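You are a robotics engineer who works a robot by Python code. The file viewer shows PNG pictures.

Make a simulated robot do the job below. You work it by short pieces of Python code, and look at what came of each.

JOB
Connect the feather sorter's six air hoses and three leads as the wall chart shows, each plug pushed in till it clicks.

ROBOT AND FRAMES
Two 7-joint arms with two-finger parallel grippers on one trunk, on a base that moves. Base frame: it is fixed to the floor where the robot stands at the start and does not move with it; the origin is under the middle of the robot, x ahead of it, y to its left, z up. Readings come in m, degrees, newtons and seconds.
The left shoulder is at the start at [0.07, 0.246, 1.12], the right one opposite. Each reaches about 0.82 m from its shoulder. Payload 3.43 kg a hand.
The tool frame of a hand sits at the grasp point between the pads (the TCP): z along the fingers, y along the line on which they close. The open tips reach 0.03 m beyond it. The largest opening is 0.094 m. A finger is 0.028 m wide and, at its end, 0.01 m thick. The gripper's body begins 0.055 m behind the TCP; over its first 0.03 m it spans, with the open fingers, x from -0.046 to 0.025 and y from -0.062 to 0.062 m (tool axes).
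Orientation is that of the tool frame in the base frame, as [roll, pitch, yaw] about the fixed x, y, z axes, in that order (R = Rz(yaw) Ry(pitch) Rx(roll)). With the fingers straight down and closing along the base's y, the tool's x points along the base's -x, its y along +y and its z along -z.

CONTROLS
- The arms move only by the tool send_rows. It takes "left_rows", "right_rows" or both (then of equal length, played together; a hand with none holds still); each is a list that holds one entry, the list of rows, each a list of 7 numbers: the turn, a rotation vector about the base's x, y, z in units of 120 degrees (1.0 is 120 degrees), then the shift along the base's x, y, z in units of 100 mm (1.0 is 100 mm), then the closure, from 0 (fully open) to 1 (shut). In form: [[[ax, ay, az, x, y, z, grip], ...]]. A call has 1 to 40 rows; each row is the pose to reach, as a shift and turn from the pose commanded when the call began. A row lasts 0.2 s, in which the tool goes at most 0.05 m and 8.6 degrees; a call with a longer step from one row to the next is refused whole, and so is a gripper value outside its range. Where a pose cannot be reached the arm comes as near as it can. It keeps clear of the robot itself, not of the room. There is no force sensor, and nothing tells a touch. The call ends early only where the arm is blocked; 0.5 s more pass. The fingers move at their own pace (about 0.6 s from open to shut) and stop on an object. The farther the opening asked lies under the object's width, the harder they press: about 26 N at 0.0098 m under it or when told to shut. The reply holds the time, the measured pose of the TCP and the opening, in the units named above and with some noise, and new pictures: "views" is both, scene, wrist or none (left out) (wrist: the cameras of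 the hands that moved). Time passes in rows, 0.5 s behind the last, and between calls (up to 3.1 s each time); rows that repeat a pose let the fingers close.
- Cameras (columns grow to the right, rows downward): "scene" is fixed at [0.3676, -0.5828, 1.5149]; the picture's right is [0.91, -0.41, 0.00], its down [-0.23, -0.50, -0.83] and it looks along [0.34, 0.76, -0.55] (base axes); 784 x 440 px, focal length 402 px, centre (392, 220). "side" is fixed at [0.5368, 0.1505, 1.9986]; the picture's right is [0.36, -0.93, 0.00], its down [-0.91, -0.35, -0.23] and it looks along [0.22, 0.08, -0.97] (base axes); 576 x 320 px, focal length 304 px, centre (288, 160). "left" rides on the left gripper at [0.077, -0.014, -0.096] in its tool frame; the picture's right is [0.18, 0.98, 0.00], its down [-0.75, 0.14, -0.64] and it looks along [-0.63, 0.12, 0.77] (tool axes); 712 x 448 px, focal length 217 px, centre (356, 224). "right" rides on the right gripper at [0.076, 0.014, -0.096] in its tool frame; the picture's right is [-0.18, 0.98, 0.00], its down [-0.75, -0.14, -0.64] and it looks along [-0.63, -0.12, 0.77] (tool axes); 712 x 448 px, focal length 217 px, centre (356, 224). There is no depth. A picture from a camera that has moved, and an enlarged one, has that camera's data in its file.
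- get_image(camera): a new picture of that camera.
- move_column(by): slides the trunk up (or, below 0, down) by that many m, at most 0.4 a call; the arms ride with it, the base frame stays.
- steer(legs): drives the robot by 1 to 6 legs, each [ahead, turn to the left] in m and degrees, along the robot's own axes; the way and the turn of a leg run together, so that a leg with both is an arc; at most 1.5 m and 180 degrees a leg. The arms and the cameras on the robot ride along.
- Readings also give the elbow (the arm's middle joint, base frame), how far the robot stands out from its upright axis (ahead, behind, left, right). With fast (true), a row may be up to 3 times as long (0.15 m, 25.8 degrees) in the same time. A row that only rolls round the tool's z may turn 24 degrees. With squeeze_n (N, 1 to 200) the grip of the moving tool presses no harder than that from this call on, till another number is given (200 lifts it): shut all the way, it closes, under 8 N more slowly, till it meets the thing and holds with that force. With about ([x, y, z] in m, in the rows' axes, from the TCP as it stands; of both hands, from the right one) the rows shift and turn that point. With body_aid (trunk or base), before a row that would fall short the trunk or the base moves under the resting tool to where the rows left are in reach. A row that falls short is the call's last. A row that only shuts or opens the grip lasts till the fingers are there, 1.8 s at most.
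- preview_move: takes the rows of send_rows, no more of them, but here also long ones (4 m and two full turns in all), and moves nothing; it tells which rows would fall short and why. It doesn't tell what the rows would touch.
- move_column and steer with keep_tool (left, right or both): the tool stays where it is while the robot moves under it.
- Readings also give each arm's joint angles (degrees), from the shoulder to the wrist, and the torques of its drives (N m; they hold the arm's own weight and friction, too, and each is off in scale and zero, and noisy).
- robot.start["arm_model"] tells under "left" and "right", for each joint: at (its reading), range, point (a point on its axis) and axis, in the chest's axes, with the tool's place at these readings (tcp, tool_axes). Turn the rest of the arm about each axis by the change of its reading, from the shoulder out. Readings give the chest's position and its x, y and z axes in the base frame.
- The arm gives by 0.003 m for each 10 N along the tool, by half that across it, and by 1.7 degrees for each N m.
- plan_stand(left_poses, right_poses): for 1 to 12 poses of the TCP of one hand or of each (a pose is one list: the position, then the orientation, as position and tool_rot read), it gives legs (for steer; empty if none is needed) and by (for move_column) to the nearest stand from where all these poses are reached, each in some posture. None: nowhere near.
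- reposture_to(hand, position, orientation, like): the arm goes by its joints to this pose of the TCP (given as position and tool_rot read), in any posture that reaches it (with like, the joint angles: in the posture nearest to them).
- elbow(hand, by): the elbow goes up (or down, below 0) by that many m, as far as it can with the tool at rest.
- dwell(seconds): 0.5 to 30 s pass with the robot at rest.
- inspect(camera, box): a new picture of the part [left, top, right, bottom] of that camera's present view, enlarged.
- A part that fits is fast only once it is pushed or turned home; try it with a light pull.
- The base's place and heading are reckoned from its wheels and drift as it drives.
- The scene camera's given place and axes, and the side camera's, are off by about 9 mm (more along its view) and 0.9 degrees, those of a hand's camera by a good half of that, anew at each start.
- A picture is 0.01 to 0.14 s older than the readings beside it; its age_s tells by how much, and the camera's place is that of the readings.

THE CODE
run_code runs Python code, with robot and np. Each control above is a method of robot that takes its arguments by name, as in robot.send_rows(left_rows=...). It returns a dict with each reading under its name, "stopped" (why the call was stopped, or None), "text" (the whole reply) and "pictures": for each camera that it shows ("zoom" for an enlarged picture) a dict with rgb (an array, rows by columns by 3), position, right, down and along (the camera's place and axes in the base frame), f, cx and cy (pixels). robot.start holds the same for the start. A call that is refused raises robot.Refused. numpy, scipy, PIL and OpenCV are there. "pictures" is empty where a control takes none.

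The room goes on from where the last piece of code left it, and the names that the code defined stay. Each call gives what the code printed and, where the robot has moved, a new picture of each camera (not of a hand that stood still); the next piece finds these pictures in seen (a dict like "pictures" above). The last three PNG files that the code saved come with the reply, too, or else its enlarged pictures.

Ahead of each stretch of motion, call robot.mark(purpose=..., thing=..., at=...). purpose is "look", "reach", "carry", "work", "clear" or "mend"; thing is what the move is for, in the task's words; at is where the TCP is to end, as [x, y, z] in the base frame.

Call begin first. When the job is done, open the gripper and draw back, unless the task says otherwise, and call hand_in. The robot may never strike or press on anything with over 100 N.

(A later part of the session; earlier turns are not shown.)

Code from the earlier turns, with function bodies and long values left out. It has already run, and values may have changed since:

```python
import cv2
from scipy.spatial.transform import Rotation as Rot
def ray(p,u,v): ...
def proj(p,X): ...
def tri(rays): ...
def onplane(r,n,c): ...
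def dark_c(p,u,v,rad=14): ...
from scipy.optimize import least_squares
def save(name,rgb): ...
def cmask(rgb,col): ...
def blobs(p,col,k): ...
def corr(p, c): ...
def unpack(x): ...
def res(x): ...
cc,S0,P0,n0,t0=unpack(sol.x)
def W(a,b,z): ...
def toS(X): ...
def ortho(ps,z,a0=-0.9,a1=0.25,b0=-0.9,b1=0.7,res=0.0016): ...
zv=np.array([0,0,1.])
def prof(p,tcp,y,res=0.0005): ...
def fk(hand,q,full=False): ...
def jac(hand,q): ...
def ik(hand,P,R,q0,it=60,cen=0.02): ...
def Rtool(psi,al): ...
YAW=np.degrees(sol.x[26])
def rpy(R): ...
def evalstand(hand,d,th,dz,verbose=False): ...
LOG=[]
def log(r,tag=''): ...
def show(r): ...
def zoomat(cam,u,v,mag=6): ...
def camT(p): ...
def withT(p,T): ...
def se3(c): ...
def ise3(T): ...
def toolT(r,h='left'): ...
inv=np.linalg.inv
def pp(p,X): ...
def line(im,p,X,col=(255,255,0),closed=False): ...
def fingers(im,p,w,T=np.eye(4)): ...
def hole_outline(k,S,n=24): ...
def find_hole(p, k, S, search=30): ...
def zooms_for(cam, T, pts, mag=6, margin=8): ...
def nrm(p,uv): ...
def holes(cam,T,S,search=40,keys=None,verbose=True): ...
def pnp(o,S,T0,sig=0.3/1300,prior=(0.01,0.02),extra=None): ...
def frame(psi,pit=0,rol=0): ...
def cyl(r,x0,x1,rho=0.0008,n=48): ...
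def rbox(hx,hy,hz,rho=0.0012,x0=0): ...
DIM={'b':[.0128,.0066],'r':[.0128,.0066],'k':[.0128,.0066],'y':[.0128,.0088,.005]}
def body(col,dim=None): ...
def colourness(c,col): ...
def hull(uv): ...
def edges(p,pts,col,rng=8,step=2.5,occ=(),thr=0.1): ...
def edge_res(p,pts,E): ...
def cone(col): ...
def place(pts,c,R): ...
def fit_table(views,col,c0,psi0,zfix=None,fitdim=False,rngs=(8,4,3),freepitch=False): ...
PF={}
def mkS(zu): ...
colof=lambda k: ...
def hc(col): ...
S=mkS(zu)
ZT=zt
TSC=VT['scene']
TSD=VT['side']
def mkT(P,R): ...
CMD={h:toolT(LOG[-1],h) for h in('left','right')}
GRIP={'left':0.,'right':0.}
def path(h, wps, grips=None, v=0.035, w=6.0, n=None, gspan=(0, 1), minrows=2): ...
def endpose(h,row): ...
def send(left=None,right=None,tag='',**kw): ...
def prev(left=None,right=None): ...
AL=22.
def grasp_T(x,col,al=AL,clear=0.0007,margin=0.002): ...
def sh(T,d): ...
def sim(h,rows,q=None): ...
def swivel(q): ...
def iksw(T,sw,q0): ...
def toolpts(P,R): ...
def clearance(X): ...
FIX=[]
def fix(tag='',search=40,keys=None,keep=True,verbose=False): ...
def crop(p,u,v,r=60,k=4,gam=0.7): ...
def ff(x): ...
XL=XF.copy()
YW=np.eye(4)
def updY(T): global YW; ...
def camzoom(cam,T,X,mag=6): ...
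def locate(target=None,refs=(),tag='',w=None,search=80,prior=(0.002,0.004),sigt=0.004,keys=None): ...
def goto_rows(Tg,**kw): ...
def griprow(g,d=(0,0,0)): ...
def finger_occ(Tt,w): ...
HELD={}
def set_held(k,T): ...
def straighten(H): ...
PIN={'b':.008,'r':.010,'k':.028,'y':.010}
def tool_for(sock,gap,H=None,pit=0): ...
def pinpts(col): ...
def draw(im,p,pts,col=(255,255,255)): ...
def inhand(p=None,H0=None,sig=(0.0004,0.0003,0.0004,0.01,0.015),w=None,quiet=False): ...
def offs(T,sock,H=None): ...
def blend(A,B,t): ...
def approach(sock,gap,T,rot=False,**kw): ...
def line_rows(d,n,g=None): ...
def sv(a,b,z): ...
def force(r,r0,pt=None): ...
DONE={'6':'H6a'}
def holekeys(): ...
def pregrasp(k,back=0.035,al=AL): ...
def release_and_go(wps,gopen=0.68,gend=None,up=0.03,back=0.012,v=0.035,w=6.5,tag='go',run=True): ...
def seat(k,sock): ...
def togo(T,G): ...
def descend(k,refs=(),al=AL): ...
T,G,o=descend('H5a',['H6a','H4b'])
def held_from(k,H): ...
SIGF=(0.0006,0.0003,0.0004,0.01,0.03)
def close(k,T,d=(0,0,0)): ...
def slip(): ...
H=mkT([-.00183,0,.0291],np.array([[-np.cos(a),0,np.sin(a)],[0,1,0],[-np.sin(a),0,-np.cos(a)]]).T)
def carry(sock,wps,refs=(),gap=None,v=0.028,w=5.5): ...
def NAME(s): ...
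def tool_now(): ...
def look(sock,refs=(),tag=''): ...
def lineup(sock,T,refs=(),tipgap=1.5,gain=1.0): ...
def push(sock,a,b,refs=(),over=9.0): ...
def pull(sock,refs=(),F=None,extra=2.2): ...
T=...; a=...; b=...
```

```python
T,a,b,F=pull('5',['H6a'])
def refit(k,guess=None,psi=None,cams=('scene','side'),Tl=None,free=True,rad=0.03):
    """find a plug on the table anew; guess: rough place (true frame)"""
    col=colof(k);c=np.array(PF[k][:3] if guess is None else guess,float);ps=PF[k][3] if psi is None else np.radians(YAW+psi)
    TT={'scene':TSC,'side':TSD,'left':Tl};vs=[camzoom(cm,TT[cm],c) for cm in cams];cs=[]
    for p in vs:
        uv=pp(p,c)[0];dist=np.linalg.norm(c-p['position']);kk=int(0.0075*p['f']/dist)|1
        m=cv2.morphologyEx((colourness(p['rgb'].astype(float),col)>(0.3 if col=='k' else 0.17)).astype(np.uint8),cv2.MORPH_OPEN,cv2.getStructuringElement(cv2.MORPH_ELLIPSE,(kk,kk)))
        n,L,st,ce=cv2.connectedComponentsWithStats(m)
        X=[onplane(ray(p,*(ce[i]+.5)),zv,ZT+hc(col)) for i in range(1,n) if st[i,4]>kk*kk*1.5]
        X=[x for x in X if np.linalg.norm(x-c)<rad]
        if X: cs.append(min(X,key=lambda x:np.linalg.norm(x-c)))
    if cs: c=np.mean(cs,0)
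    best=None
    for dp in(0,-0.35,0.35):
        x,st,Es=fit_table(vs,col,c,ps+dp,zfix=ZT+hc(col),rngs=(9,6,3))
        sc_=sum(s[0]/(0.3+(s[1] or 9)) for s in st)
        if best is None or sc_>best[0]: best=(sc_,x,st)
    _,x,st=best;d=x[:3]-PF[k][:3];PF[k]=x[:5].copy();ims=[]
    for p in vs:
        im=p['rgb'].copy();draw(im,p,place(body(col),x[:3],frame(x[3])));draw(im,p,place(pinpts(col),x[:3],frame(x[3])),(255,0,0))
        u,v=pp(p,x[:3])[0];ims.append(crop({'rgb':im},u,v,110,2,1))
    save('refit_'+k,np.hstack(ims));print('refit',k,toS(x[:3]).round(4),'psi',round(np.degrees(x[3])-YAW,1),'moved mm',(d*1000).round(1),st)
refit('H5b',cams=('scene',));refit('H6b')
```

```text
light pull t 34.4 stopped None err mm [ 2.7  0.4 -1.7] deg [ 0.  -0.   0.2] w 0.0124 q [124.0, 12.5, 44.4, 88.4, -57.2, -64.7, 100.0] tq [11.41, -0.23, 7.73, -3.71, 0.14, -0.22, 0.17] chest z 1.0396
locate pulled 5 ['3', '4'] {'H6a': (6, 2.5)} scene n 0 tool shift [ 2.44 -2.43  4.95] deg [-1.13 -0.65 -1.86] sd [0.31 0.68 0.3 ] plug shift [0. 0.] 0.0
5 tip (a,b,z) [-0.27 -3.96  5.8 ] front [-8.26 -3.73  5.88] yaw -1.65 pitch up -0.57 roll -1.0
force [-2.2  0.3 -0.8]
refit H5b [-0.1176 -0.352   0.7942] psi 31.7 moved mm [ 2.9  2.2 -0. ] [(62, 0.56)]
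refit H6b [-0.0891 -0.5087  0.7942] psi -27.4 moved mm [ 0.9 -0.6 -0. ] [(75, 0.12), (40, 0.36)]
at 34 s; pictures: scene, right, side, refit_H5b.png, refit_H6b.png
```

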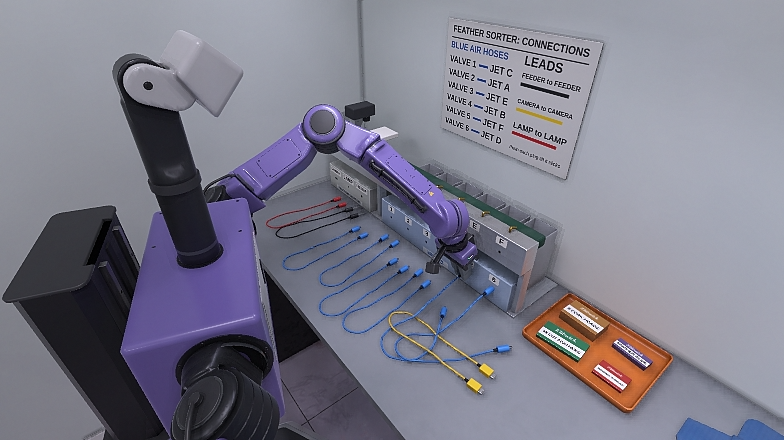

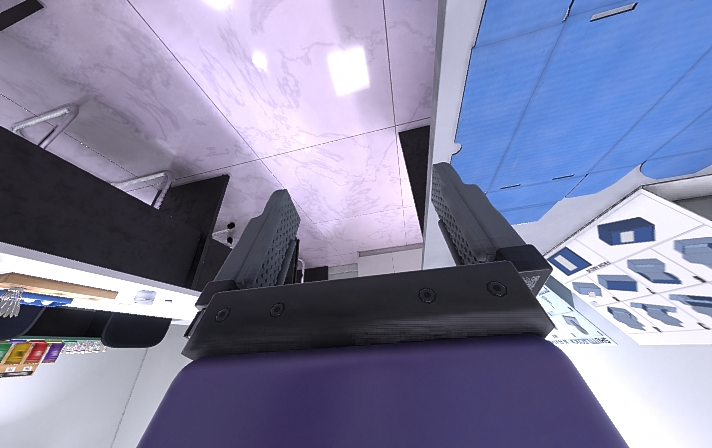

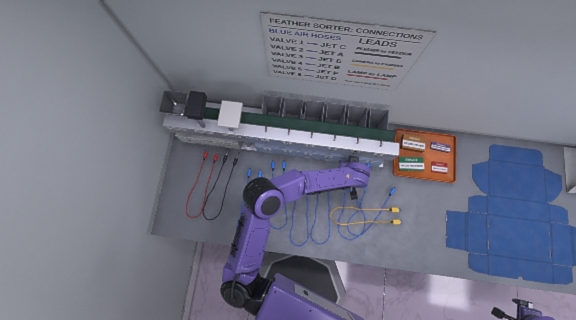

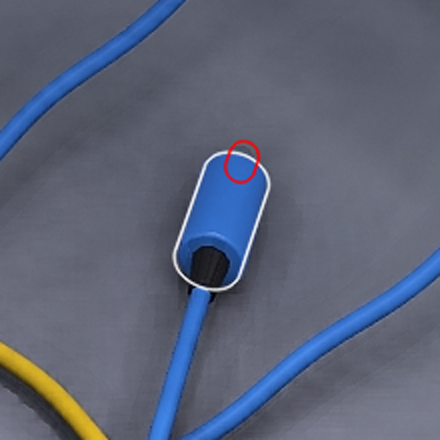

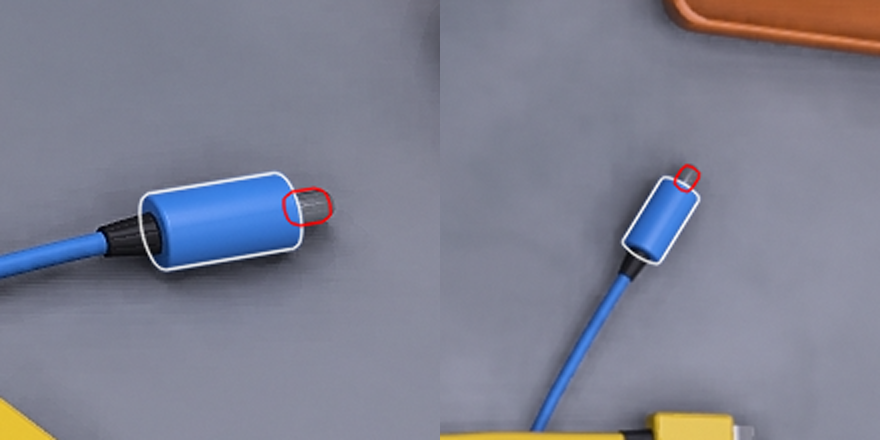

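```python
FIX.pop()
def fitYR(fs):
    D=np.array([toolT(f['r'])[:3,3]-(f['T']@inv(XL))[:3,3] for f in fs]);return D
for f in FIX:
    t=f['T']@inv(XL);R_=toolT(f['r']);print(f['tag'],((R_[:3,3]-t[:3,3])*1000).round(1),np.degrees(Rot.from_matrix(R_[:3,:3]@t[:3,:3].T).as_rotvec()).round(2),((f['cmd'][:3,3]-t[:3,3])*1000).round(1),np.degrees(Rot.from_matrix(f['cmd'][:3,:3]@t[:3,:3].T).as_rotvec()).round(2))
```

```text
wp [ 4.7 -3.1 -4. ] [-0.19 -0.08  0.24] [ 4.  -2.9 -3.6] [-0.1  -0.1   0.28]
pre H6a [ 5.6 -3.6 -4.4] [-0.16  0.04  0.17] [ 7.3 -4.5 -4.1] [-0.28 -0.03  0.12]
pre H6a [ 5.5 -3.1 -4.6] [-0.24 -0.13  0.03] [ 7.3 -4.  -4.2] [-0.36 -0.2  -0.02]
at H6a [ 6.1 -3.7 -5.3] [-0.1   0.03 -0.16] [ 5.3 -2.1 -6.2] [-0.05 -0.07 -0.03]
again [ 6.  -3.5 -5.2] [-0.12  0.16 -0.21] [ 5.2 -2.  -6.1] [-0.07  0.05 -0.08]
after dwell [ 6.1 -3.7 -5.3] [-0.08  0.2  -0.13] [ 5.4 -2.  -6.1] [-0.03  0.09  0.  ]
trim [ 7.  -3.4 -5. ] [-0.11  0.11 -0.08] [ 5.6 -1.9 -4.5] [-0.04  0.1   0.05]
closed [ 5.5 -4.6 -5.6] [-0.09  0.22  0.07] [ 5.8 -3.3 -4.9] [-0.01  0.21  0.2 ]
pre 6 [ 6.7 -4.7 -6. ] [ 0.16 -0.08  0.22] [ 6.4 -3.8 -6.7] [ 0.1  -0.07  0.39]
line 6 [ 5.9 -3.  -5.5] [ 0.15 -0.06  0.26] [ 7.4 -3.8 -6. ] [ 0.1  -0.05  0.43]
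push 6 [ 6.7 -4.3 -5.5] [-0.07  0.13  0.34] [11.8 -2.8 -6.5] [ 0.03 -0.54  0.31]
press 6 [ 6.8 -3.3 -5.7] [0.03 0.08 0.39] [13.6 -2.3 -7.1] [ 0.06 -0.71  0.32]
press 6 [ 6.9 -3.3 -5.7] [ 0.08 -0.03  0.31] [16.4 -1.6 -7.2] [ 0.07 -1.04  0.31]
pull 6 [ 6.8 -3.2 -5.7] [ 0.05 -0.12  0.45] [ 5.4 -4.4 -6.6] [0.04 0.1  0.36]
pre H5a [ 6.3 -4.7 -4.9] [-0.01 -0.04  0.21] [ 6.4 -4.  -6.8] [-0.1   0.1   0.26]
at H5a [ 5.7 -3.6 -5.6] [0.05 0.31 0.52] [ 5.3 -3.4 -6.2] [0.12 0.16 0.22]
closed H5a [ 6.1 -3.4 -6.5] [ 0.12 -0.01  0.51] [ 5.8 -3.  -7.3] [ 0.19 -0.16  0.2 ]
pre 5 [ 6.4 -1.6 -6.2] [ 0.03 -0.27  0.26] [ 5.5 -2.2 -4.3] [ 0.01 -0.35  0.13]
line 5 [ 6.2 -4.2 -5.1] [ 0.04 -0.26  0.25] [ 6.  -1.6 -5. ] [ 0.02 -0.34  0.11]
pushed 5 [ 5.4 -3.3 -4.8] [-0.2   0.67  0.28] [14.4  0.2 -5.6] [ 0.02 -0.48  0.14]
at 34 s; pictures: none, as the robot has not moved
```

```python
YR=mkT([.85+.0062,-.0035,.85-.0054],Rot.from_euler('z',0.22,degrees=True).as_matrix())@mkT([-.85,0,-.85],np.eye(3));YW=YR.copy()
def updY(T,k=0.35):
    global YR,YW
    t=T@inv(XL);A=YR@t;B=toolT(LOG[-1]);YR=blend(A,B,k)@inv(t);YW=YR.copy()
def tool_now(): return inv(YR)@toolT(LOG[-1])
def locate(target=None,refs=(),tag='',w=None,search=50,prior=(0.0012,0.0035),sigt=0.004,keys=None,scene=True):
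    T=tool_now()@XL;w=w or LOG[-1]['left_grip_width'];T0=T.copy()
    keys=holekeys() if keys is None else keys
    occ=finger_occ(T@inv(XL),w);base=withT({'f':217.1,'cx':356,'cy':224},T)
    def vis(X,mg=4):
        if (X-T[:3,3])@T[:3,2]<0.03: return False
        u,v=pp(base,X)[0]
        if not(8<u<704 and 8<v<440): return False
        return all(cv2.pointPolygonTest(hull(pp(base,o)).astype(np.float32),(float(u),float(v)),True)<-mg for o in occ[:-1]) and not(cv2.pointPolygonTest(BODYPOLY,(float(u),float(v)),True)>-mg)
    keys=[k for k in keys if vis(S[k])];o=holes('left',T,S,search,keys,False) if keys else {}
    if o: T,_,_=pnp(o,S,T,prior=prior)
    ks=([target] if target else [])+[k for k in refs if vis(PF[k][:3],2)];zs={k:camzoom('left',T,PF[k][:3]) for k in ks}
    sv=camzoom('scene',TSC,PF[target][:3]) if target and scene else None
    x=np.r_[ise3(inv(T0)@T),np.zeros(3)];BD={k:body(colof(k)) for k in ks}
    def pose(k,x):
        y=PF[k].copy()
        if k==target:y[[0,1,3]]+=x[6:9]
        return y[:3],frame(y[3],y[4])
    for rg in(16,6,3):
        T=T0@se3(x[:6]);occ=finger_occ(T@inv(XL),w)
        E={k:edges(withT(zs[k],T),place(BD[k],*pose(k,x)),colof(k),rg,occ=occ+[place(cone(colof(k)),*pose(k,x))]) for k in ks}
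        Es=edges(sv,place(BD[target],*pose(target,x)),colof(target),min(rg,5),occ=occ+[place(cone(colof(target)),*pose(target,x))]) if sv else np.zeros((0,4))
        if len(Es)<25: Es=np.zeros((0,4))
        def f(x):
            T=T0@se3(x[:6]);r=[x[:3]/prior[0],x[3:6]/prior[1],x[6:8]/sigt,[x[8]/0.1]]
            if o:
                d=(np.array([S[k] for k in o])-T[:3,3])@T[:3,:3];r.append(((d[:,:2]/d[:,2:]-np.array(list(o.values())))*1300/0.5).ravel())
            for k in ks: r.append(edge_res(withT(zs[k],T),place(BD[k],*pose(k,x)),E[k])/(1.5 if k==target else 8))
            if len(Es): r.append(edge_res(sv,place(BD[target],*pose(target,x)),Es)/2)
            return np.concatenate(r)
        s=least_squares(f,x,x_scale=np.r_[[1e-3]*8,.02],loss='soft_l1');x=s.x
    T=T0@se3(x[:6]);d=T@inv(XL);d0=T0@inv(XL)
    print('locate',tag,list(o),{k:(len(E[k]),round(float(np.median(np.abs(edge_res(withT(zs[k],T),place(BD[k],*pose(k,x)),E[k])))),2) if len(E[k]) else None) for k in ks},'scene',len(Es),
      'vs reading',((toS(d[:3,3])-toS(d0[:3,3]))*1000).round(1),np.degrees(Rot.from_matrix(d[:3,:3]@d0[:3,:3].T).as_rotvec()).round(2),'sd',(np.sqrt(np.diag(np.linalg.inv(s.jac.T@s.jac)))[:3]*1000).round(2),*(('plug shift',(x[6:8]*1000).round(2),round(np.degrees(x[8]),1)) if target else ()))
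    if target:
        c,R=pose(target,x);im=zs[target]['rgb'].copy();draw(im,withT(zs[target],T),place(BD[target],c,R));save('loc',im)
        PF[target][[0,1,3]]+=x[6:9]
    FIX.append(dict(cmd=CMD['left'].copy(),r=LOG[-1],T=T,o=o,tag=tag));updY(T)
    return T
BODYPOLY=np.array([[203,276],[517,311],[560,387],[592,448],[105,448],[154,352]],np.float32)
T,a,b=look('5',['H6a'],'pulled');save('fa',zoomat('left',357,215)['rgb'])
```

```text
locate pulled 5 ['C', '2', '3', '4'] {'H6a': (138, 1.96)} scene 0 vs reading [-0.9 -1.7  1.7] [-0.08  0.13 -0.16] sd [0.11 0.14 0.12]
5 tip (a,b,z) [ 7.97 -0.06  0.61] front [-0.03 -0.09  0.7 ] yaw 0.22 pitch up -0.61 roll 0.15
at 34 s; pictures: fa.png
```

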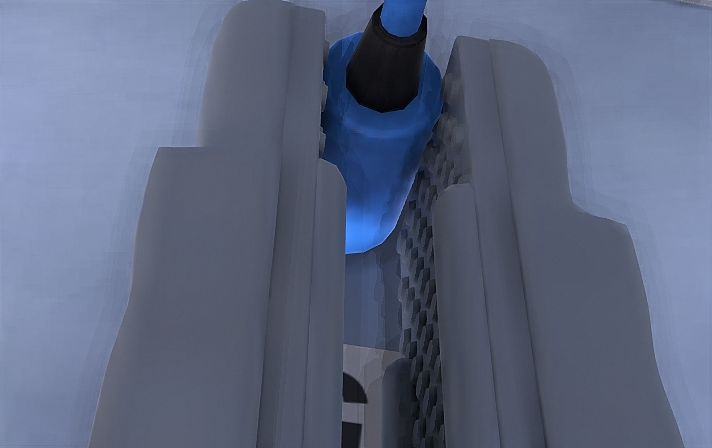

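```python
def let_go(sock,g=0.70):
    seat(HELD['k'],sock);robot.mark(purpose='clear',thing=NAME(sock),at=[float(v) for v in CMD['left'][:3,3]]);send(griprow(g),tag='open')
def reach(k,thing,wps=None,g=0.72,al=AL,hmid=0.895,refs=(),off=(0.025,0.012),back=0.035,v=0.032):
    G,P=pregrasp(k,back,al);robot.mark(purpose='reach',thing=thing,at=[float(x) for x in (YW@G)[:3,3]])
    Tc=CMD['left']
    if wps is None:
        mid=blend(inv(YW)@Tc,P,0.55);mid[2,3]=max(hmid,mid[2,3]);wps=[mid]
    rows=path('left',[sh(Tc,zv*off[0]-n0*off[1])]+[YW@T for T in wps]+[YW@P],grips=g,gspan=(0.3,0.8),v=v,w=6.5)
    if not prev(rows): return None
    send(rows,tag='pre '+k);return locate(k,refs,'pre '+k)
let_go('5',0.72)
T=reach('H5b','air hose plug for jet F',g=0.72,refs=['H6a','H5a','H4b'])
```

```text
open t 35.0 stopped None err mm [ 1.  -0.3  1.8] deg [ 0.1 -0.1  0.1] w 0.0267 q [124.3, 12.5, 44.4, 88.8, -57.3, -64.7, 100.2] tq [11.32, 1.19, 7.64, -4.62, -0.2, -0.22, 0.12] chest z 1.0396
every row is in reach
pre H5b t 37.1 stopped None err mm [ 0.7  0.2 -0.3] deg [-0.  -0.1 -0.1] w 0.0267 q [131.9, -9.0, 42.3, 90.1, -37.1, -71.8, 141.8] tq [9.54, 4.7, 4.6, -5.18, -0.26, -0.29, 0.09] chest z 1.0396
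locate pre H5b ['4'] {'H5b': (139, 0.89), 'H6a': (139, 1.45)} scene 33 vs reading [1.4 1.8 0.8] [-0.02  0.01  0.11] sd [0.5  0.48 0.34] plug shift [0.59 0.41] 3.7
at 37 s; pictures: scene, left, side, loc.png
```

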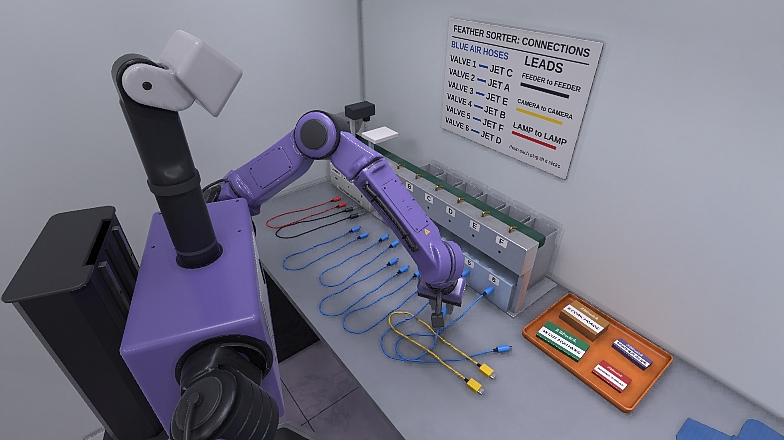

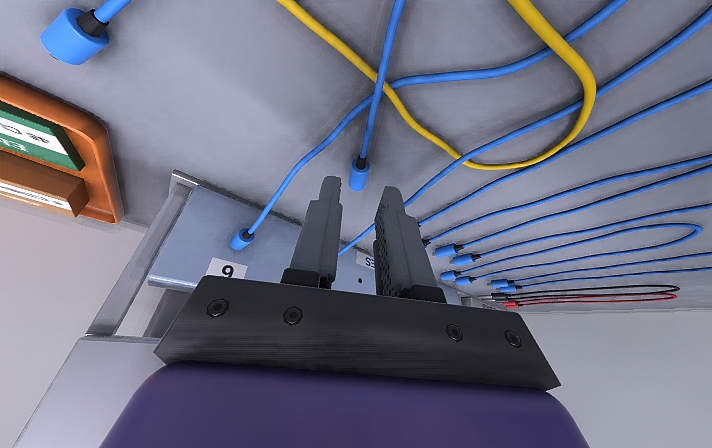

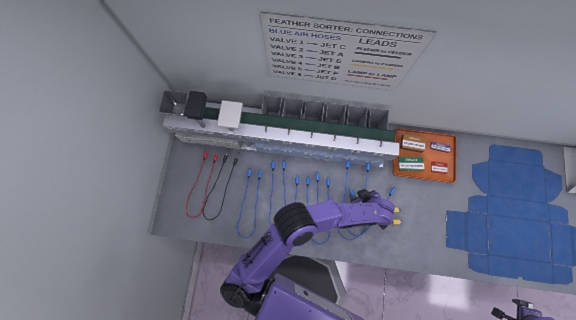

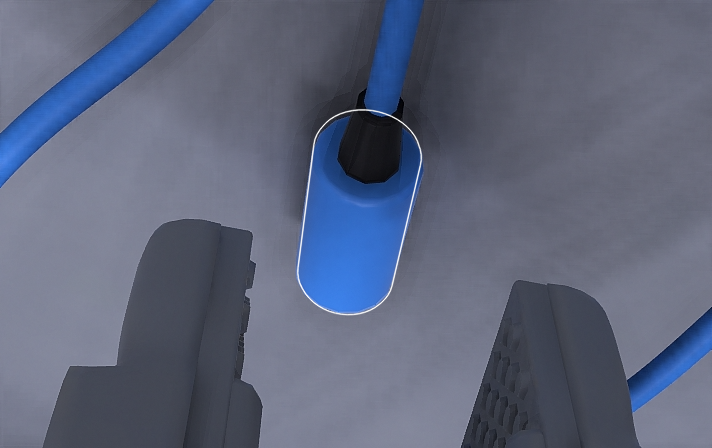

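```python
def zrest(col,pit): return ZT+hc(col)*np.cos(pit)+(DIM[col][0]-0.0008)*(np.sqrt(np.sin(pit)**2+1e-5)-np.sqrt(1e-5))
def locate(target=None,refs=(),tag='',w=None,search=50,prior=(0.0012,0.0035),sigt=0.004,keys=None,scene=True,sigp=0.03):
    T=tool_now()@XL;w=w or LOG[-1]['left_grip_width'];T0=T.copy()
    keys=holekeys() if keys is None else keys
    occ=finger_occ(T@inv(XL),w);base=withT({'f':217.1,'cx':356,'cy':224},T)
    def vis(X,mg=4):
        if (X-T[:3,3])@T[:3,2]<0.03: return False
        u,v=pp(base,X)[0]
        if not(8<u<704 and 8<v<440): return False
        return all(cv2.pointPolygonTest(hull(pp(base,o)).astype(np.float32),(float(u),float(v)),True)<-mg for o in occ[:-1]) and not(cv2.pointPolygonTest(BODYPOLY,(float(u),float(v)),True)>-mg)
    keys=[k for k in keys if vis(S[k])];o=holes('left',T,S,search,keys,False) if keys else {}
    if o: T,_,_=pnp(o,S,T,prior=prior)
    ks=([target] if target else [])+[k for k in refs if k!=target and vis(PF[k][:3],2)];zs={k:camzoom('left',T,PF[k][:3]) for k in ks}
    sv=camzoom('scene',TSC,PF[target][:3]) if target and scene else None
    x=np.r_[ise3(inv(T0)@T),np.zeros(4)];BD={k:body(colof(k)) for k in ks}
    def full(k,x):
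        y=PF[k][:5].copy()
        if k==target:y[[0,1,3,4]]+=x[6:10];y[2]=zrest(colof(k),y[4])
        return y
    def pose(k,x): y=full(k,x);return y[:3],frame(y[3],y[4])
    for rg in(16,8,4,3):
        T=T0@se3(x[:6]);occ=finger_occ(T@inv(XL),w)
        E={k:edges(withT(zs[k],T),place(BD[k],*pose(k,x)),colof(k),rg,occ=occ+[place(cone(colof(k)),*pose(k,x))]) for k in ks}
        Es=edges(sv,place(BD[target],*pose(target,x)),colof(target),min(rg,5),occ=occ+[place(cone(colof(target)),*pose(target,x))]) if sv else np.zeros((0,4))
        if len(Es)<25: Es=np.zeros((0,4))
        def f(x):
            T=T0@se3(x[:6]);r=[x[:3]/prior[0],x[3:6]/prior[1],x[6:8]/sigt,[x[8]/0.1,x[9]/sigp]]
            if o:
                d=(np.array([S[k] for k in o])-T[:3,3])@T[:3,:3];r.append(((d[:,:2]/d[:,2:]-np.array(list(o.values())))*1300/0.5).ravel())
            for k in ks: r.append(edge_res(withT(zs[k],T),place(BD[k],*pose(k,x)),E[k])/(1.5 if k==target else 8))
            if len(Es): r.append(edge_res(sv,place(BD[target],*pose(target,x)),Es)/2)
            return np.concatenate(r)
        s=least_squares(f,x,x_scale=np.r_[[1e-3]*8,.02,.02],loss='soft_l1');x=s.x
        if not ks: break
    T=T0@se3(x[:6]);d=T@inv(XL);d0=T0@inv(XL)
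    print('locate',tag,list(o),{k:(len(E[k]),round(float(np.median(np.abs(edge_res(withT(zs[k],T),place(BD[k],*pose(k,x)),E[k])))),2) if len(E[k]) else None) for k in ks},'scene',len(Es),
      'vs reading',((toS(d[:3,3])-toS(d0[:3,3]))*1000).round(1),np.degrees(Rot.from_matrix(d[:3,:3]@d0[:3,:3].T).as_rotvec()).round(2),'sd',(np.sqrt(np.diag(np.linalg.inv(s.jac.T@s.jac)))[:3]*1000).round(2),*(('plug shift',(x[6:8]*1000).round(2),round(np.degrees(x[8]),1),'pitch up',round(np.degrees(full(target,x)[4]),1)) if target else ()))
    if target:
        c,R=pose(target,x);im=zs[target]['rgb'].copy();draw(im,withT(zs[target],T),place(BD[target],c,R));save('loc',im)
        PF[target]=full(target,x)
    FIX.append(dict(cmd=CMD['left'].copy(),r=LOG[-1],T=T,o=o,tag=tag));updY(T)
    return T
RF=['H6a','H5a','H4b','H4a']
T=locate('H5b',RF,'pre H5b')
T,G,o=descend('H5b',RF)
```

```text
locate pre H5b ['4'] {'H5b': (139, 0.39), 'H6a': (140, 0.91)} scene 32 vs reading [ 1.6  1.4 -0.7] [ 0.16 -0.27  0.13] sd [0.5  0.48 0.35] plug shift [-0.3  -0.91] -1.2 pitch up -4.5
down H5b t 38.4 stopped None err mm [-0.7 -0.5  0.2] deg [ 0.2 -0.2  0.2] w 0.0267 q [127.5, -10.3, 39.7, 87.8, -39.2, -69.6, 143.8] tq [10.37, 4.78, 4.15, -5.4, -0.24, -0.38, 0.06] chest z 1.0393
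locate at H5b [] {'H5b': (128, 2.62), 'H6a': (69, 1.88)} scene 0 vs reading [ 0. -0. -0.] [-0. -0. -0.] sd [0.69 0.56 0.81] plug shift [-0.  0.] -0.0 pitch up -4.5
to go fwd,left,up [ 0.85 -0.17 -0.21] yaw -0.2
at 38 s; pictures: scene, left, side, loc.png
```

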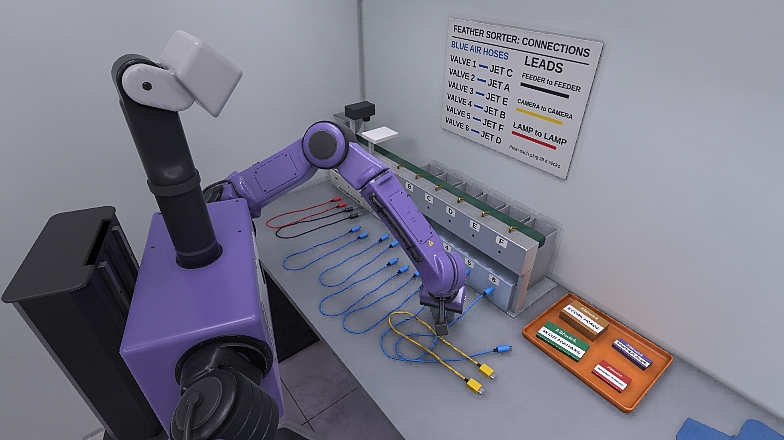

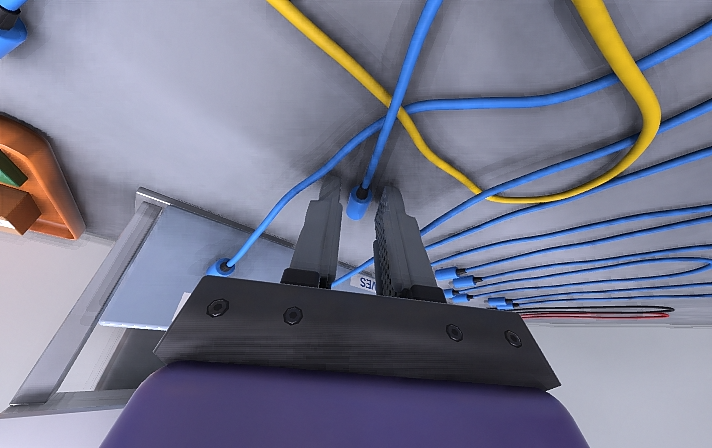

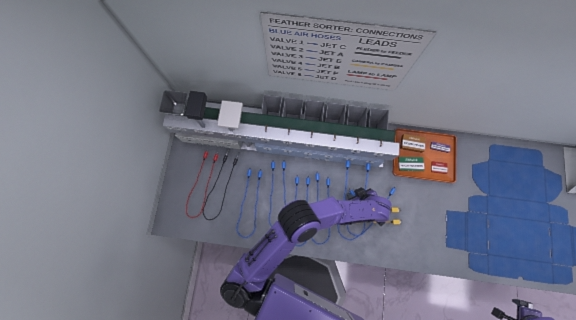

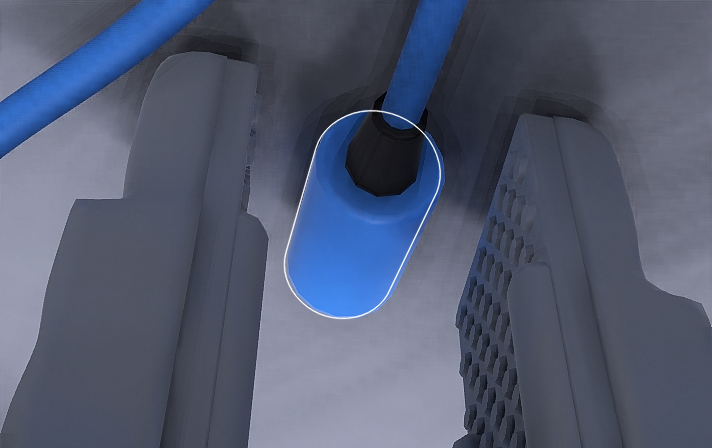

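```python
import scipy.optimize as so
def least_squares(f,x0,**kw):
    if 'bounds' in kw: return so.least_squares(f,x0,**kw)
    x0=np.array(x0,float);s=so.least_squares(lambda d:f(x0+d),np.zeros(len(x0)),**kw);s.x=x0+s.x;return s
T=locate('H5b',RF,'at H5b',sigt=0.001);G,P=pregrasp('H5b');o=togo(T,G)
```

```text
locate at H5b [] {'H5b': (130, 0.26), 'H6a': (72, 1.3)} scene 0 vs reading [ 2.   0.5 -1. ] [-0.2  -0.41 -0.09] sd [0.96 0.62 0.99] plug shift [ 0.58 -0.57] 0.2 pitch up -5.3
to go fwd,left,up [-1.1  -0.31  0.78] yaw 0.1
at 38 s; pictures: loc.png
```

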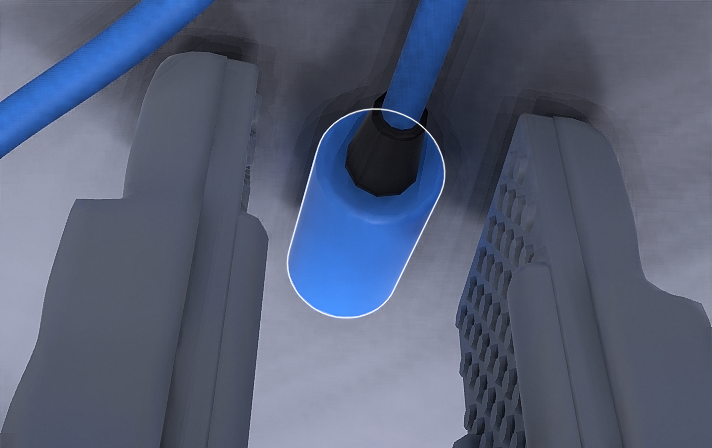

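```python
BIASUP=-0.00035
def close(k,T,d=(0,0,0)):
    H=inv(sh(T@inv(XL),d))@mkT(PF[k][:3],frame(PF[k][3],PF[k][4]))
    rows=griprow(1.0) if not np.any(d) else np.vstack([griprow(GRIP['left'],d),griprow(1.0,d)])
    r=send(rows,tag='close '+k);held_from(k,H)
    HELD['Tb']=HELD['T0']@se3(np.array([0,0,BIASUP,0,0,0]));HELD['T']=HELD['Tb'].copy()
def slip():
    Hb,im,p=inhand(H0=HELD['T0'],sig=SIGF,quiet=True);d=ise3(inv(HELD['fit0'])@Hb);save('inhand',im)
    print('slip (along,left,up) mm',(d[:3]*1000).round(2),'pitch-down,yaw',np.degrees(d[4:]).round(2));HELD['T']=HELD['Tb']@se3(d);return d
close('H5b',T)
Tn=tool_now();w2=blend(Tn,tool_for('F',0.03),0.55);w2[:3,3]=W(-0.10,-0.378,0.93)
T=carry('F',[sh(Tn,[0,0,0.035]),w2],['H6a','H5a'])
```

```text
close H5b t 38.9 stopped None err mm [-0.5 -0.7  0.1] deg [ 0.2 -0.2  0.2] w 0.0124 q [127.5, -10.4, 39.7, 87.7, -39.1, -69.7, 143.8] tq [10.1, 3.65, 4.46, -5.2, -0.18, -0.4, 0.13] chest z 1.0393
in hand: n 32 res 0.25 shift (along,left,up) mm [ 0.27 -0.45  0.04] yaw,pitch-down [-0.02 -0.01]
held H5b [-2.42 -0.45 28.02] [-0.886 -0.     0.464] finger margin 1.81
every row is in reach
to F t 41.4 stopped None err mm [-0.3 -0.  -0.1] deg [-0.1  0.1  0.3] w 0.0124 q [129.2, 1.1, 52.2, 74.7, -46.3, -78.8, 103.0] tq [11.6, 3.69, 6.44, -5.57, -0.47, -0.16, 0.16] chest z 1.0401
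locate pre F ['B', 'C', 'D', 'E', '1', '2', '3', '4'] {'H6a': (141, 0.66), 'H5a': (142, 1.57)} scene 0 vs reading [-1.2 -1.1 -1.3] [ 0.01  0.23 -0.15] sd [0.08 0.14 0.17]
slip (along,left,up) mm [0.14 0.04 0.04] pitch-down,yaw [0.07 0.08]
F tip (a,b,z) [-4.5  -0.95 -1.61] front [-12.5   -0.97  -1.56] yaw 0.18 pitch up -0.37 roll -0.02
at 42 s; pictures: scene, left, side, inhand.png
```

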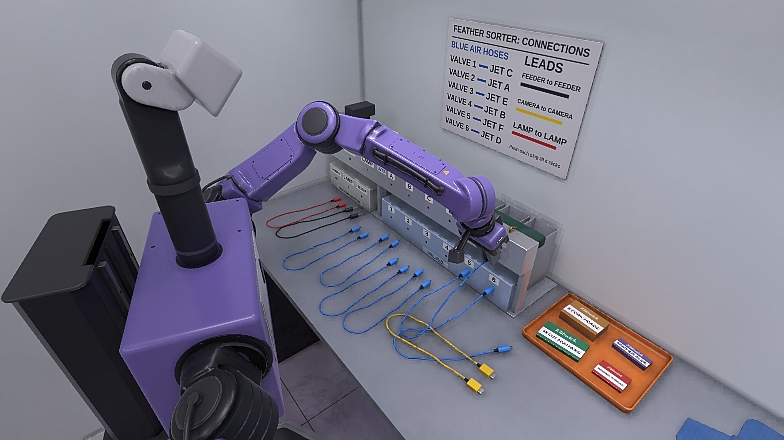

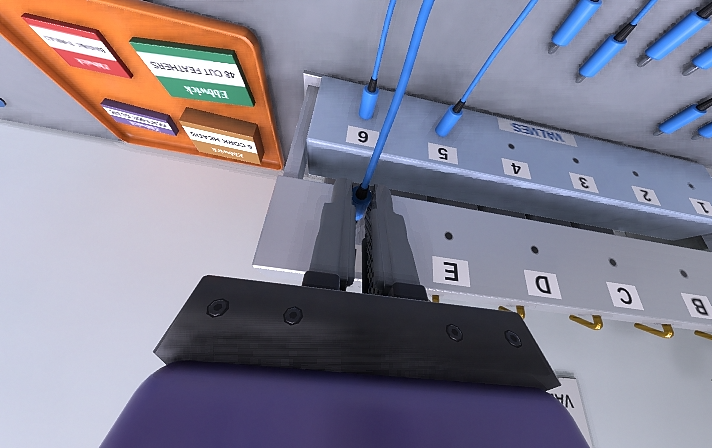

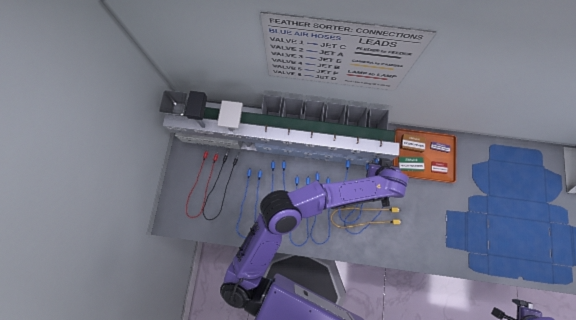

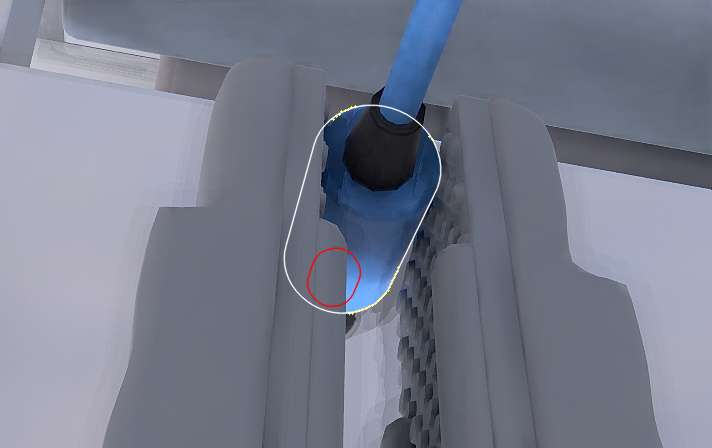

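```python
def insert(sock,T,refs=(),tol=1.0,over=9.0):
    a,b=offs(T,sock);n=0
    while np.hypot(a[1],a[2])>tol and n<3:
        T,a,b=lineup(sock,T,refs,gain=0.85);n+=1
    if np.hypot(a[1],a[2])>tol+0.2: print('NOT LINED UP');return T,False
    T,a,b,F=push(sock,a,b,refs,over)
    if b[0]<-0.6: print('NOT HOME');return T,False
    T,a,b,F=pull(sock,refs,extra=2.5)
    return T,b[0]>-0.8
T,ok=insert('F',T,['H6a','H5a']);print(ok)
```

```text
F tip (a,b,z) [-4.5  -0.95 -1.61] front [-12.5   -0.97  -1.56] yaw 0.18 pitch up -0.37 roll -0.02
F tip (a,b,z) [-4.5  -0.95 -1.61] front [-12.5   -0.97  -1.56] yaw 0.18 pitch up -0.37 roll -0.02
line up t 42.2 stopped None err mm [-0.1  0.5  0. ] deg [-0.2  0.   0.2] w 0.0125 q [129.1, 1.2, 52.2, 74.3, -46.2, -78.8, 102.6] tq [11.03, 4.0, 6.58, -5.88, -0.58, -0.28, 0.1] chest z 1.0401
locate line F ['B', 'C', 'D', 'E', '1', '2', '3', '4'] {'H6a': (141, 0.94), 'H5a': (142, 1.28)} scene 0 vs reading [-2.  -1.4 -1.3] [ 0.08  0.1  -0.08] sd [0.07 0.13 0.14]
F tip (a,b,z) [-2.39 -0.4  -0.47] front [-10.39  -0.43  -0.42] yaw 0.16 pitch up -0.31 roll -0.05
push t 44.1 stopped None err mm [-9.4 -2.9  0.8] deg [-0.2  1.4  0.2] w 0.0124 q [126.9, 0.5, 52.1, 69.6, -44.0, -80.3, 99.3] tq [13.93, 8.58, 1.41, -12.7, -4.49, -0.01, 0.01] chest z 1.04
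locate pushed F ['B', 'C', 'D', 'E', '1', '2', '3', '4'] {'H6a': (142, 1.04), 'H5a': (142, 1.21)} scene 0 vs reading [-0.9 -0.  -0.7] [-0.01  0.11 -0.07] sd [0.07 0.12 0.13]
F tip (a,b,z) [ 6.94 -0.29 -0.09] front [-1.05 -0.32  0.14] yaw 0.18 pitch up -1.67 roll 0.17
slip (along,left,up) mm [0.14 0.1  0.22] pitch-down,yaw [-1.5   0.23]
F tip (a,b,z) [ 6.96 -0.17  0.68] front [-1.04 -0.22  0.69] yaw 0.33 pitch up -0.09 roll 0.17
force [23.6 -4.6 -0.4]
NOT HOME
False
at 44 s; pictures: scene, right, left, side, inhand.png
```

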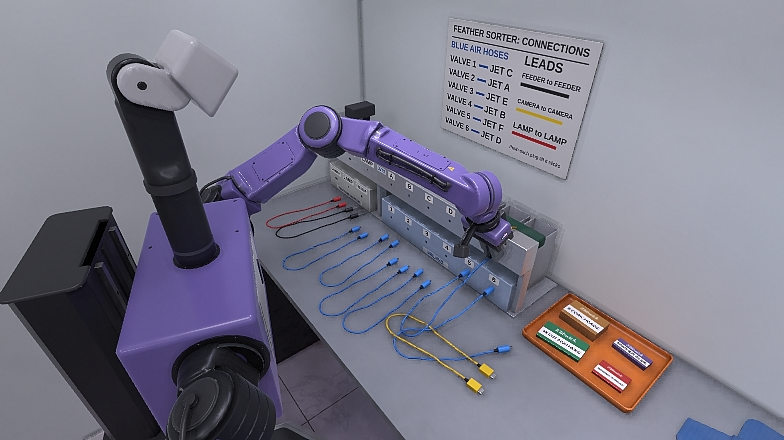

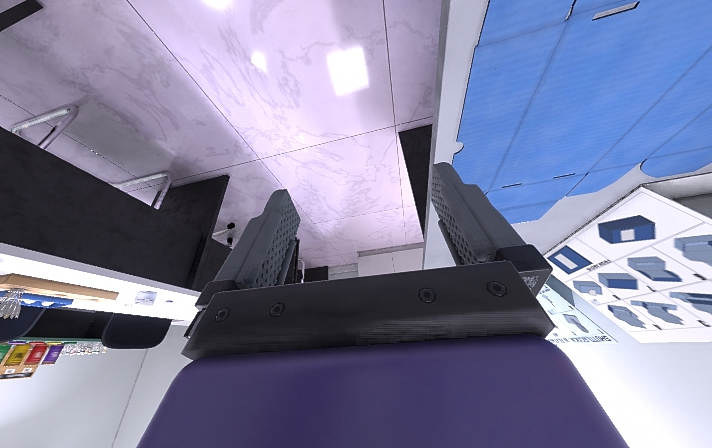

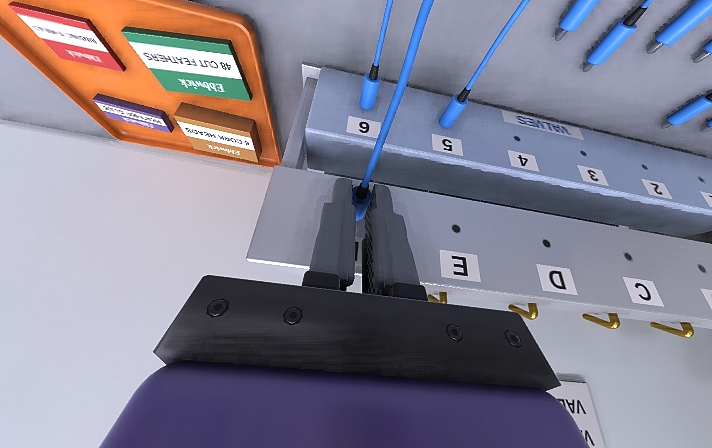

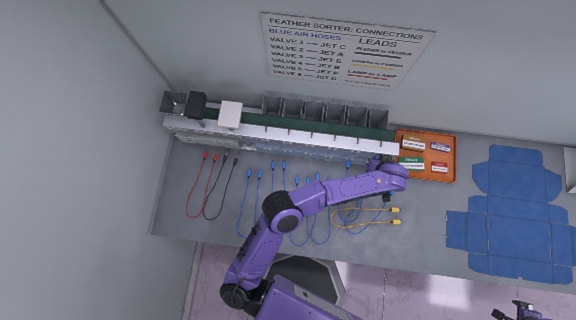

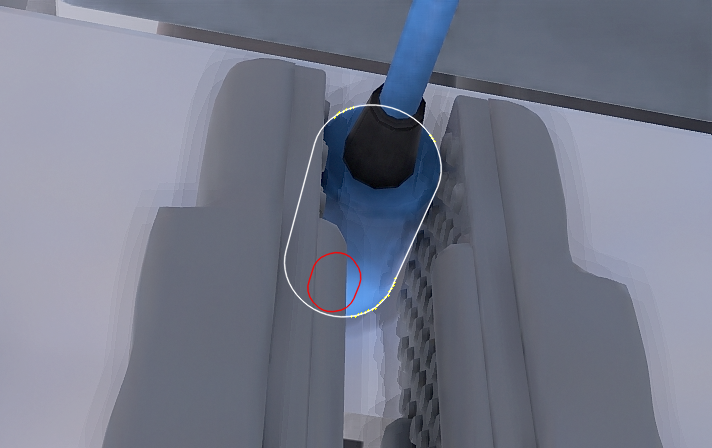

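```python
r=send(line_rows(sv(2.5,0,0),1),tag='press more');HELD['over']+=2.5
T,a,b=look('F',[],'more');print(force(r,HELD['r0']))
T,a,b,F=pull('F',[],extra=3.5);slip();offs(T,'F')
```

```text
press more t 44.6 stopped None err mm [-11.7  -3.5   0.9] deg [-0.2  1.5  0.3] w 0.0124 q [126.8, 0.5, 52.1, 69.3, -43.8, -80.5, 99.0] tq [14.46, 9.55, 0.8, -13.74, -5.08, 0.03, 0.01] chest z 1.04
t: 44.6
left_position: [0.8679, -0.0483, 0.9711]
left_tool_rot: [179.7, 26.0, -166.2]
left_grip_width: 0.0124
left_joint angles: [126.8, 0.5, 52.1, 69.3, -43.8, -80.5, 99.0]
left_joint torques: [14.46, 9.55, 0.8, -13.74, -5.08, 0.03, 0.01]
left_elbow: [0.5827, 0.1874, 1.1989]
right_position: [0.5477, -0.62, 0.9508]
right_tool_rot: [179.8, 20.1, 100.1]
right_grip_width: 0.0938
right_joint angles: [113.4, 107.3, 86.2, 114.5, 20.7, 134.5, -153.9]
right_joint torques: [3.92, -5.92, 11.59, 0.44, -0.2, -0.17, 0.09]
right_elbow: [0.2225, -0.5414, 1.0135]
left joints allow a turn about the tool's z of: [280.0, -90.0]
trunk travel left (down, up): [-0.62, 0.22]
robot x, y, heading: [0.2514, -0.0131, -4.7]
stands out: [0.646, 0.272, 0.313, 0.619]
chest position: [0.2464, -0.0121, 1.04]
chest axes: [[0.9963, -0.0853, 0.0042], [0.0853, 0.9964, 0.0008], [-0.0043, -0.0005, 1.0]]
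locate more F ['B', 'C', 'D', 'E', '1', '2', '3', '4'] {} scene 0 vs reading [-0.5  0.  -0.5] [-0.07  0.1  -0.07] sd [0.08 0.11 0.17]
F tip (a,b,z) [ 7.13 -0.12  0.66] front [-0.87 -0.17  0.69] yaw 0.35 pitch up -0.23 roll 0.21
(array([27. , -5.1, -0.1]), array([ 1.7, -1.6, -1.6,  0.7, -0.1,  0.4, -0.9]))
light pull t 45.7 stopped None err mm [1.  0.7 0.9] deg [-0.1 -0.2  0.3] w 0.0124 q [128.7, 0.6, 51.3, 72.3, -45.5, -78.5, 100.9] tq [11.42, 1.96, 6.95, -5.22, -0.12, -0.1, 0.19] chest z 1.0404
locate pulled F ['B', 'C', 'D', 'E', '2', '3', '4'] {} scene 0 vs reading [ 0.5 -1.  -1. ] [0.03 0.11 0.01] sd [0.09 0.12 0.21]
F tip (a,b,z) [ 7.05 -0.07  0.97] front [-0.94 -0.13  0.78] yaw 0.42 pitch up 1.34 roll -0.07
force [-2.5 -0.6  0. ]
slip (along,left,up) mm [0.13 0.09 0.17] pitch-down,yaw [-0.98  0.25]
F tip (a,b,z) [ 7.04 -0.09  0.72] front [-0.96 -0.15  0.6 ] yaw 0.44 pitch up 0.82 roll -0.07
at 46 s; pictures: scene, right, side, inhand.png
```

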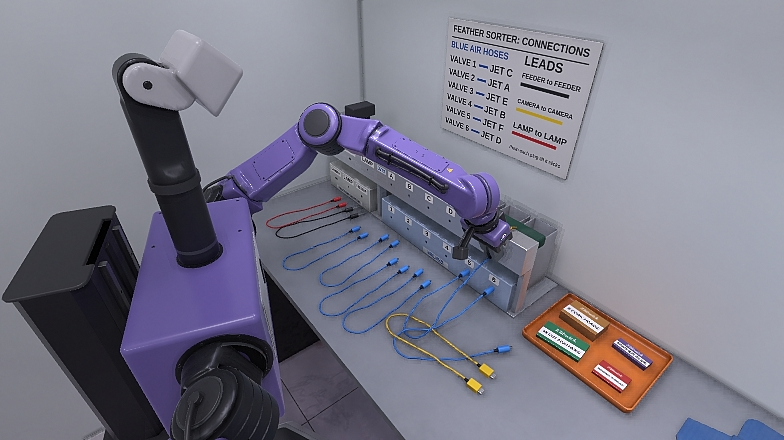

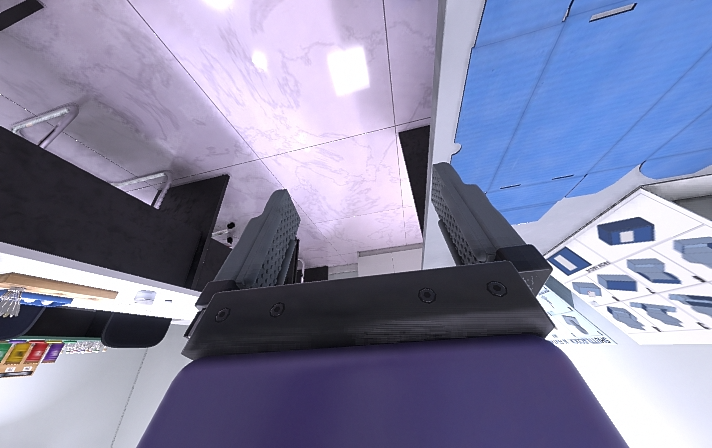

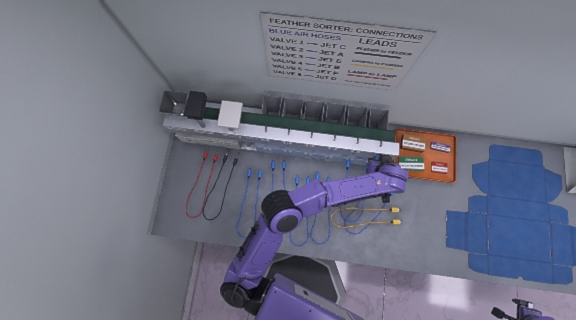

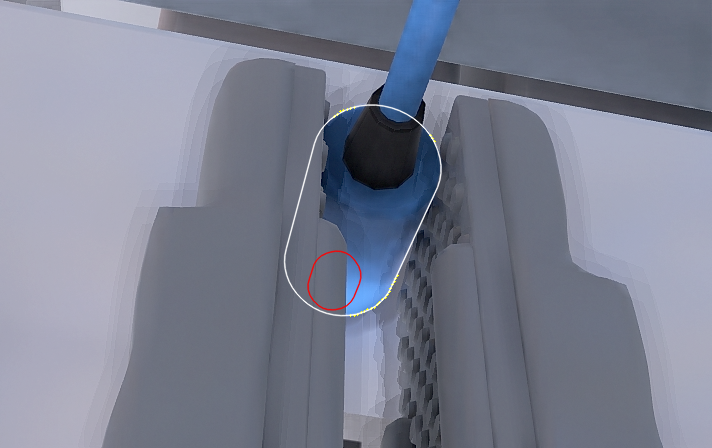

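```python
let_go('F',0.66)
def depth(sock,T=None,cams=('scene','side'),w=None):
    k=DONE[sock];col=colof(k);out={};B=body(col);ims=[]
    for cm in cams+(('left',) if T is not None else ()):
        TT={'scene':TSC,'side':TSD,'left':T}[cm];c=S[sock]-n0*DIM[col][0];p=camzoom(cm,TT,c);R=frame(np.radians(YAW));x=np.zeros(3)
        occ=finger_occ(tool_now() if T is None else T@inv(XL),LOG[-1]['left_grip_width'])
        mk=lambda x:c+n0*x[0]+t0*x[1]+zv*x[2]
        for rg in(8,4,3):
            E=edges(p,place(B,mk(x),R),col,rg,occ=occ+[place(cone(col),mk(x),R)])
            if len(E)<10: break
            s=least_squares(lambda x:np.r_[edge_res(p,place(B,mk(x),R),E)/1.0,x/[.004,1e-4,2e-5]],x,x_scale=1e-3,loss='soft_l1');x=s.x
        out[cm]=(round(x[0]*1000,2),len(E),round(float(np.median(np.abs(s.fun[:len(E)]))),2)) if len(E)>=10 else None
    print('depth',sock,out);return out
T=locate(None,[],'open F')
for s_ in 'F56': depth(s_,T)
save('fa',zoomat('left',357,215)['rgb'])
```

```text
open t 46.2 stopped None err mm [-0.5 -0.7 -0.2] deg [-0.1 -0.2 -0.3] w 0.0323 q [128.8, 0.8, 51.4, 72.8, -45.7, -78.2, 100.6] tq [11.35, 3.74, 6.65, -6.05, -0.31, -0.27, 0.09] chest z 1.0403
locate open F ['C', 'D', 'E', '2', '3', '4'] {} scene 0 vs reading [ 0.  -0.1  0.3] [0.07 0.02 0.07] sd [0.1  0.14 0.22]
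depth F {'scene': None, 'side': (np.float64(-0.49), 20, 0.12), 'left': (np.float64(-1.17), 137, 0.67)}
depth 5 {'scene': (np.float64(0.74), 61, 0.19), 'side': (np.float64(0.68), 40, 0.23), 'left': (np.float64(0.77), 142, 0.66)}
depth 6 {'scene': (np.float64(0.39), 64, 0.18), 'side': None, 'left': (np.float64(0.45), 141, 0.71)}
at 46 s; pictures: scene, left, side, fa.png
```

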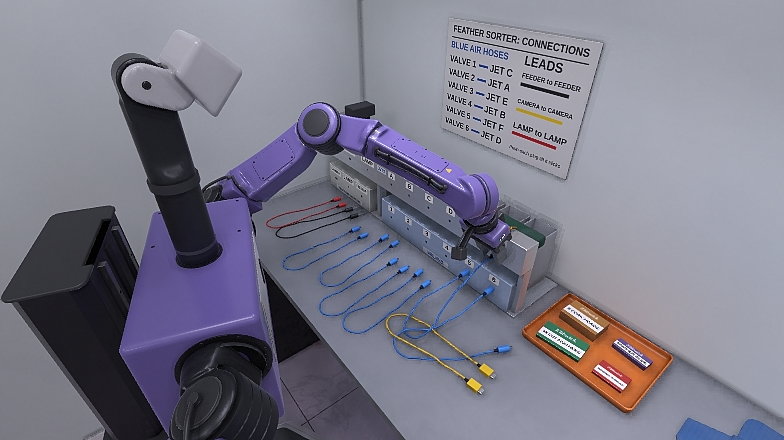

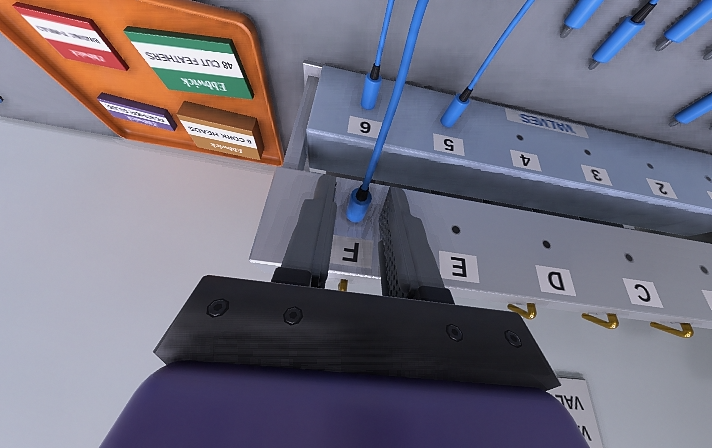

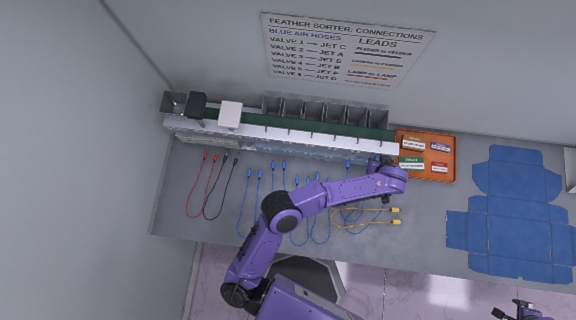

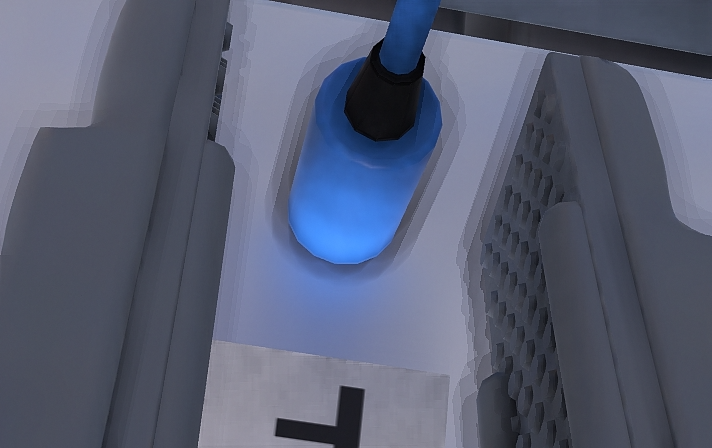

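```python
refit('Y1');refit('Y2')
p=robot.inspect(camera='scene',box=[370,280,530,400])['pictures']['zoom'];save('t1',p['rgb'])
p=robot.inspect(camera='side',box=[310,185,420,250])['pictures']['zoom'];save('t2',p['rgb'])
```

```text
refit Y1 [-0.16   -0.5222  0.793 ] psi -89.6 moved mm [1.7 2.3 0. ] [(91, 1.52), (48, 1.02)]
refit Y2 [-0.206 -0.53   0.793] psi -82.6 moved mm [ 0.   0.3 -0. ] [(96, 0.21), (49, 0.34)]
at 46 s; pictures: refit_Y2.png, t1.png, t2.png
```

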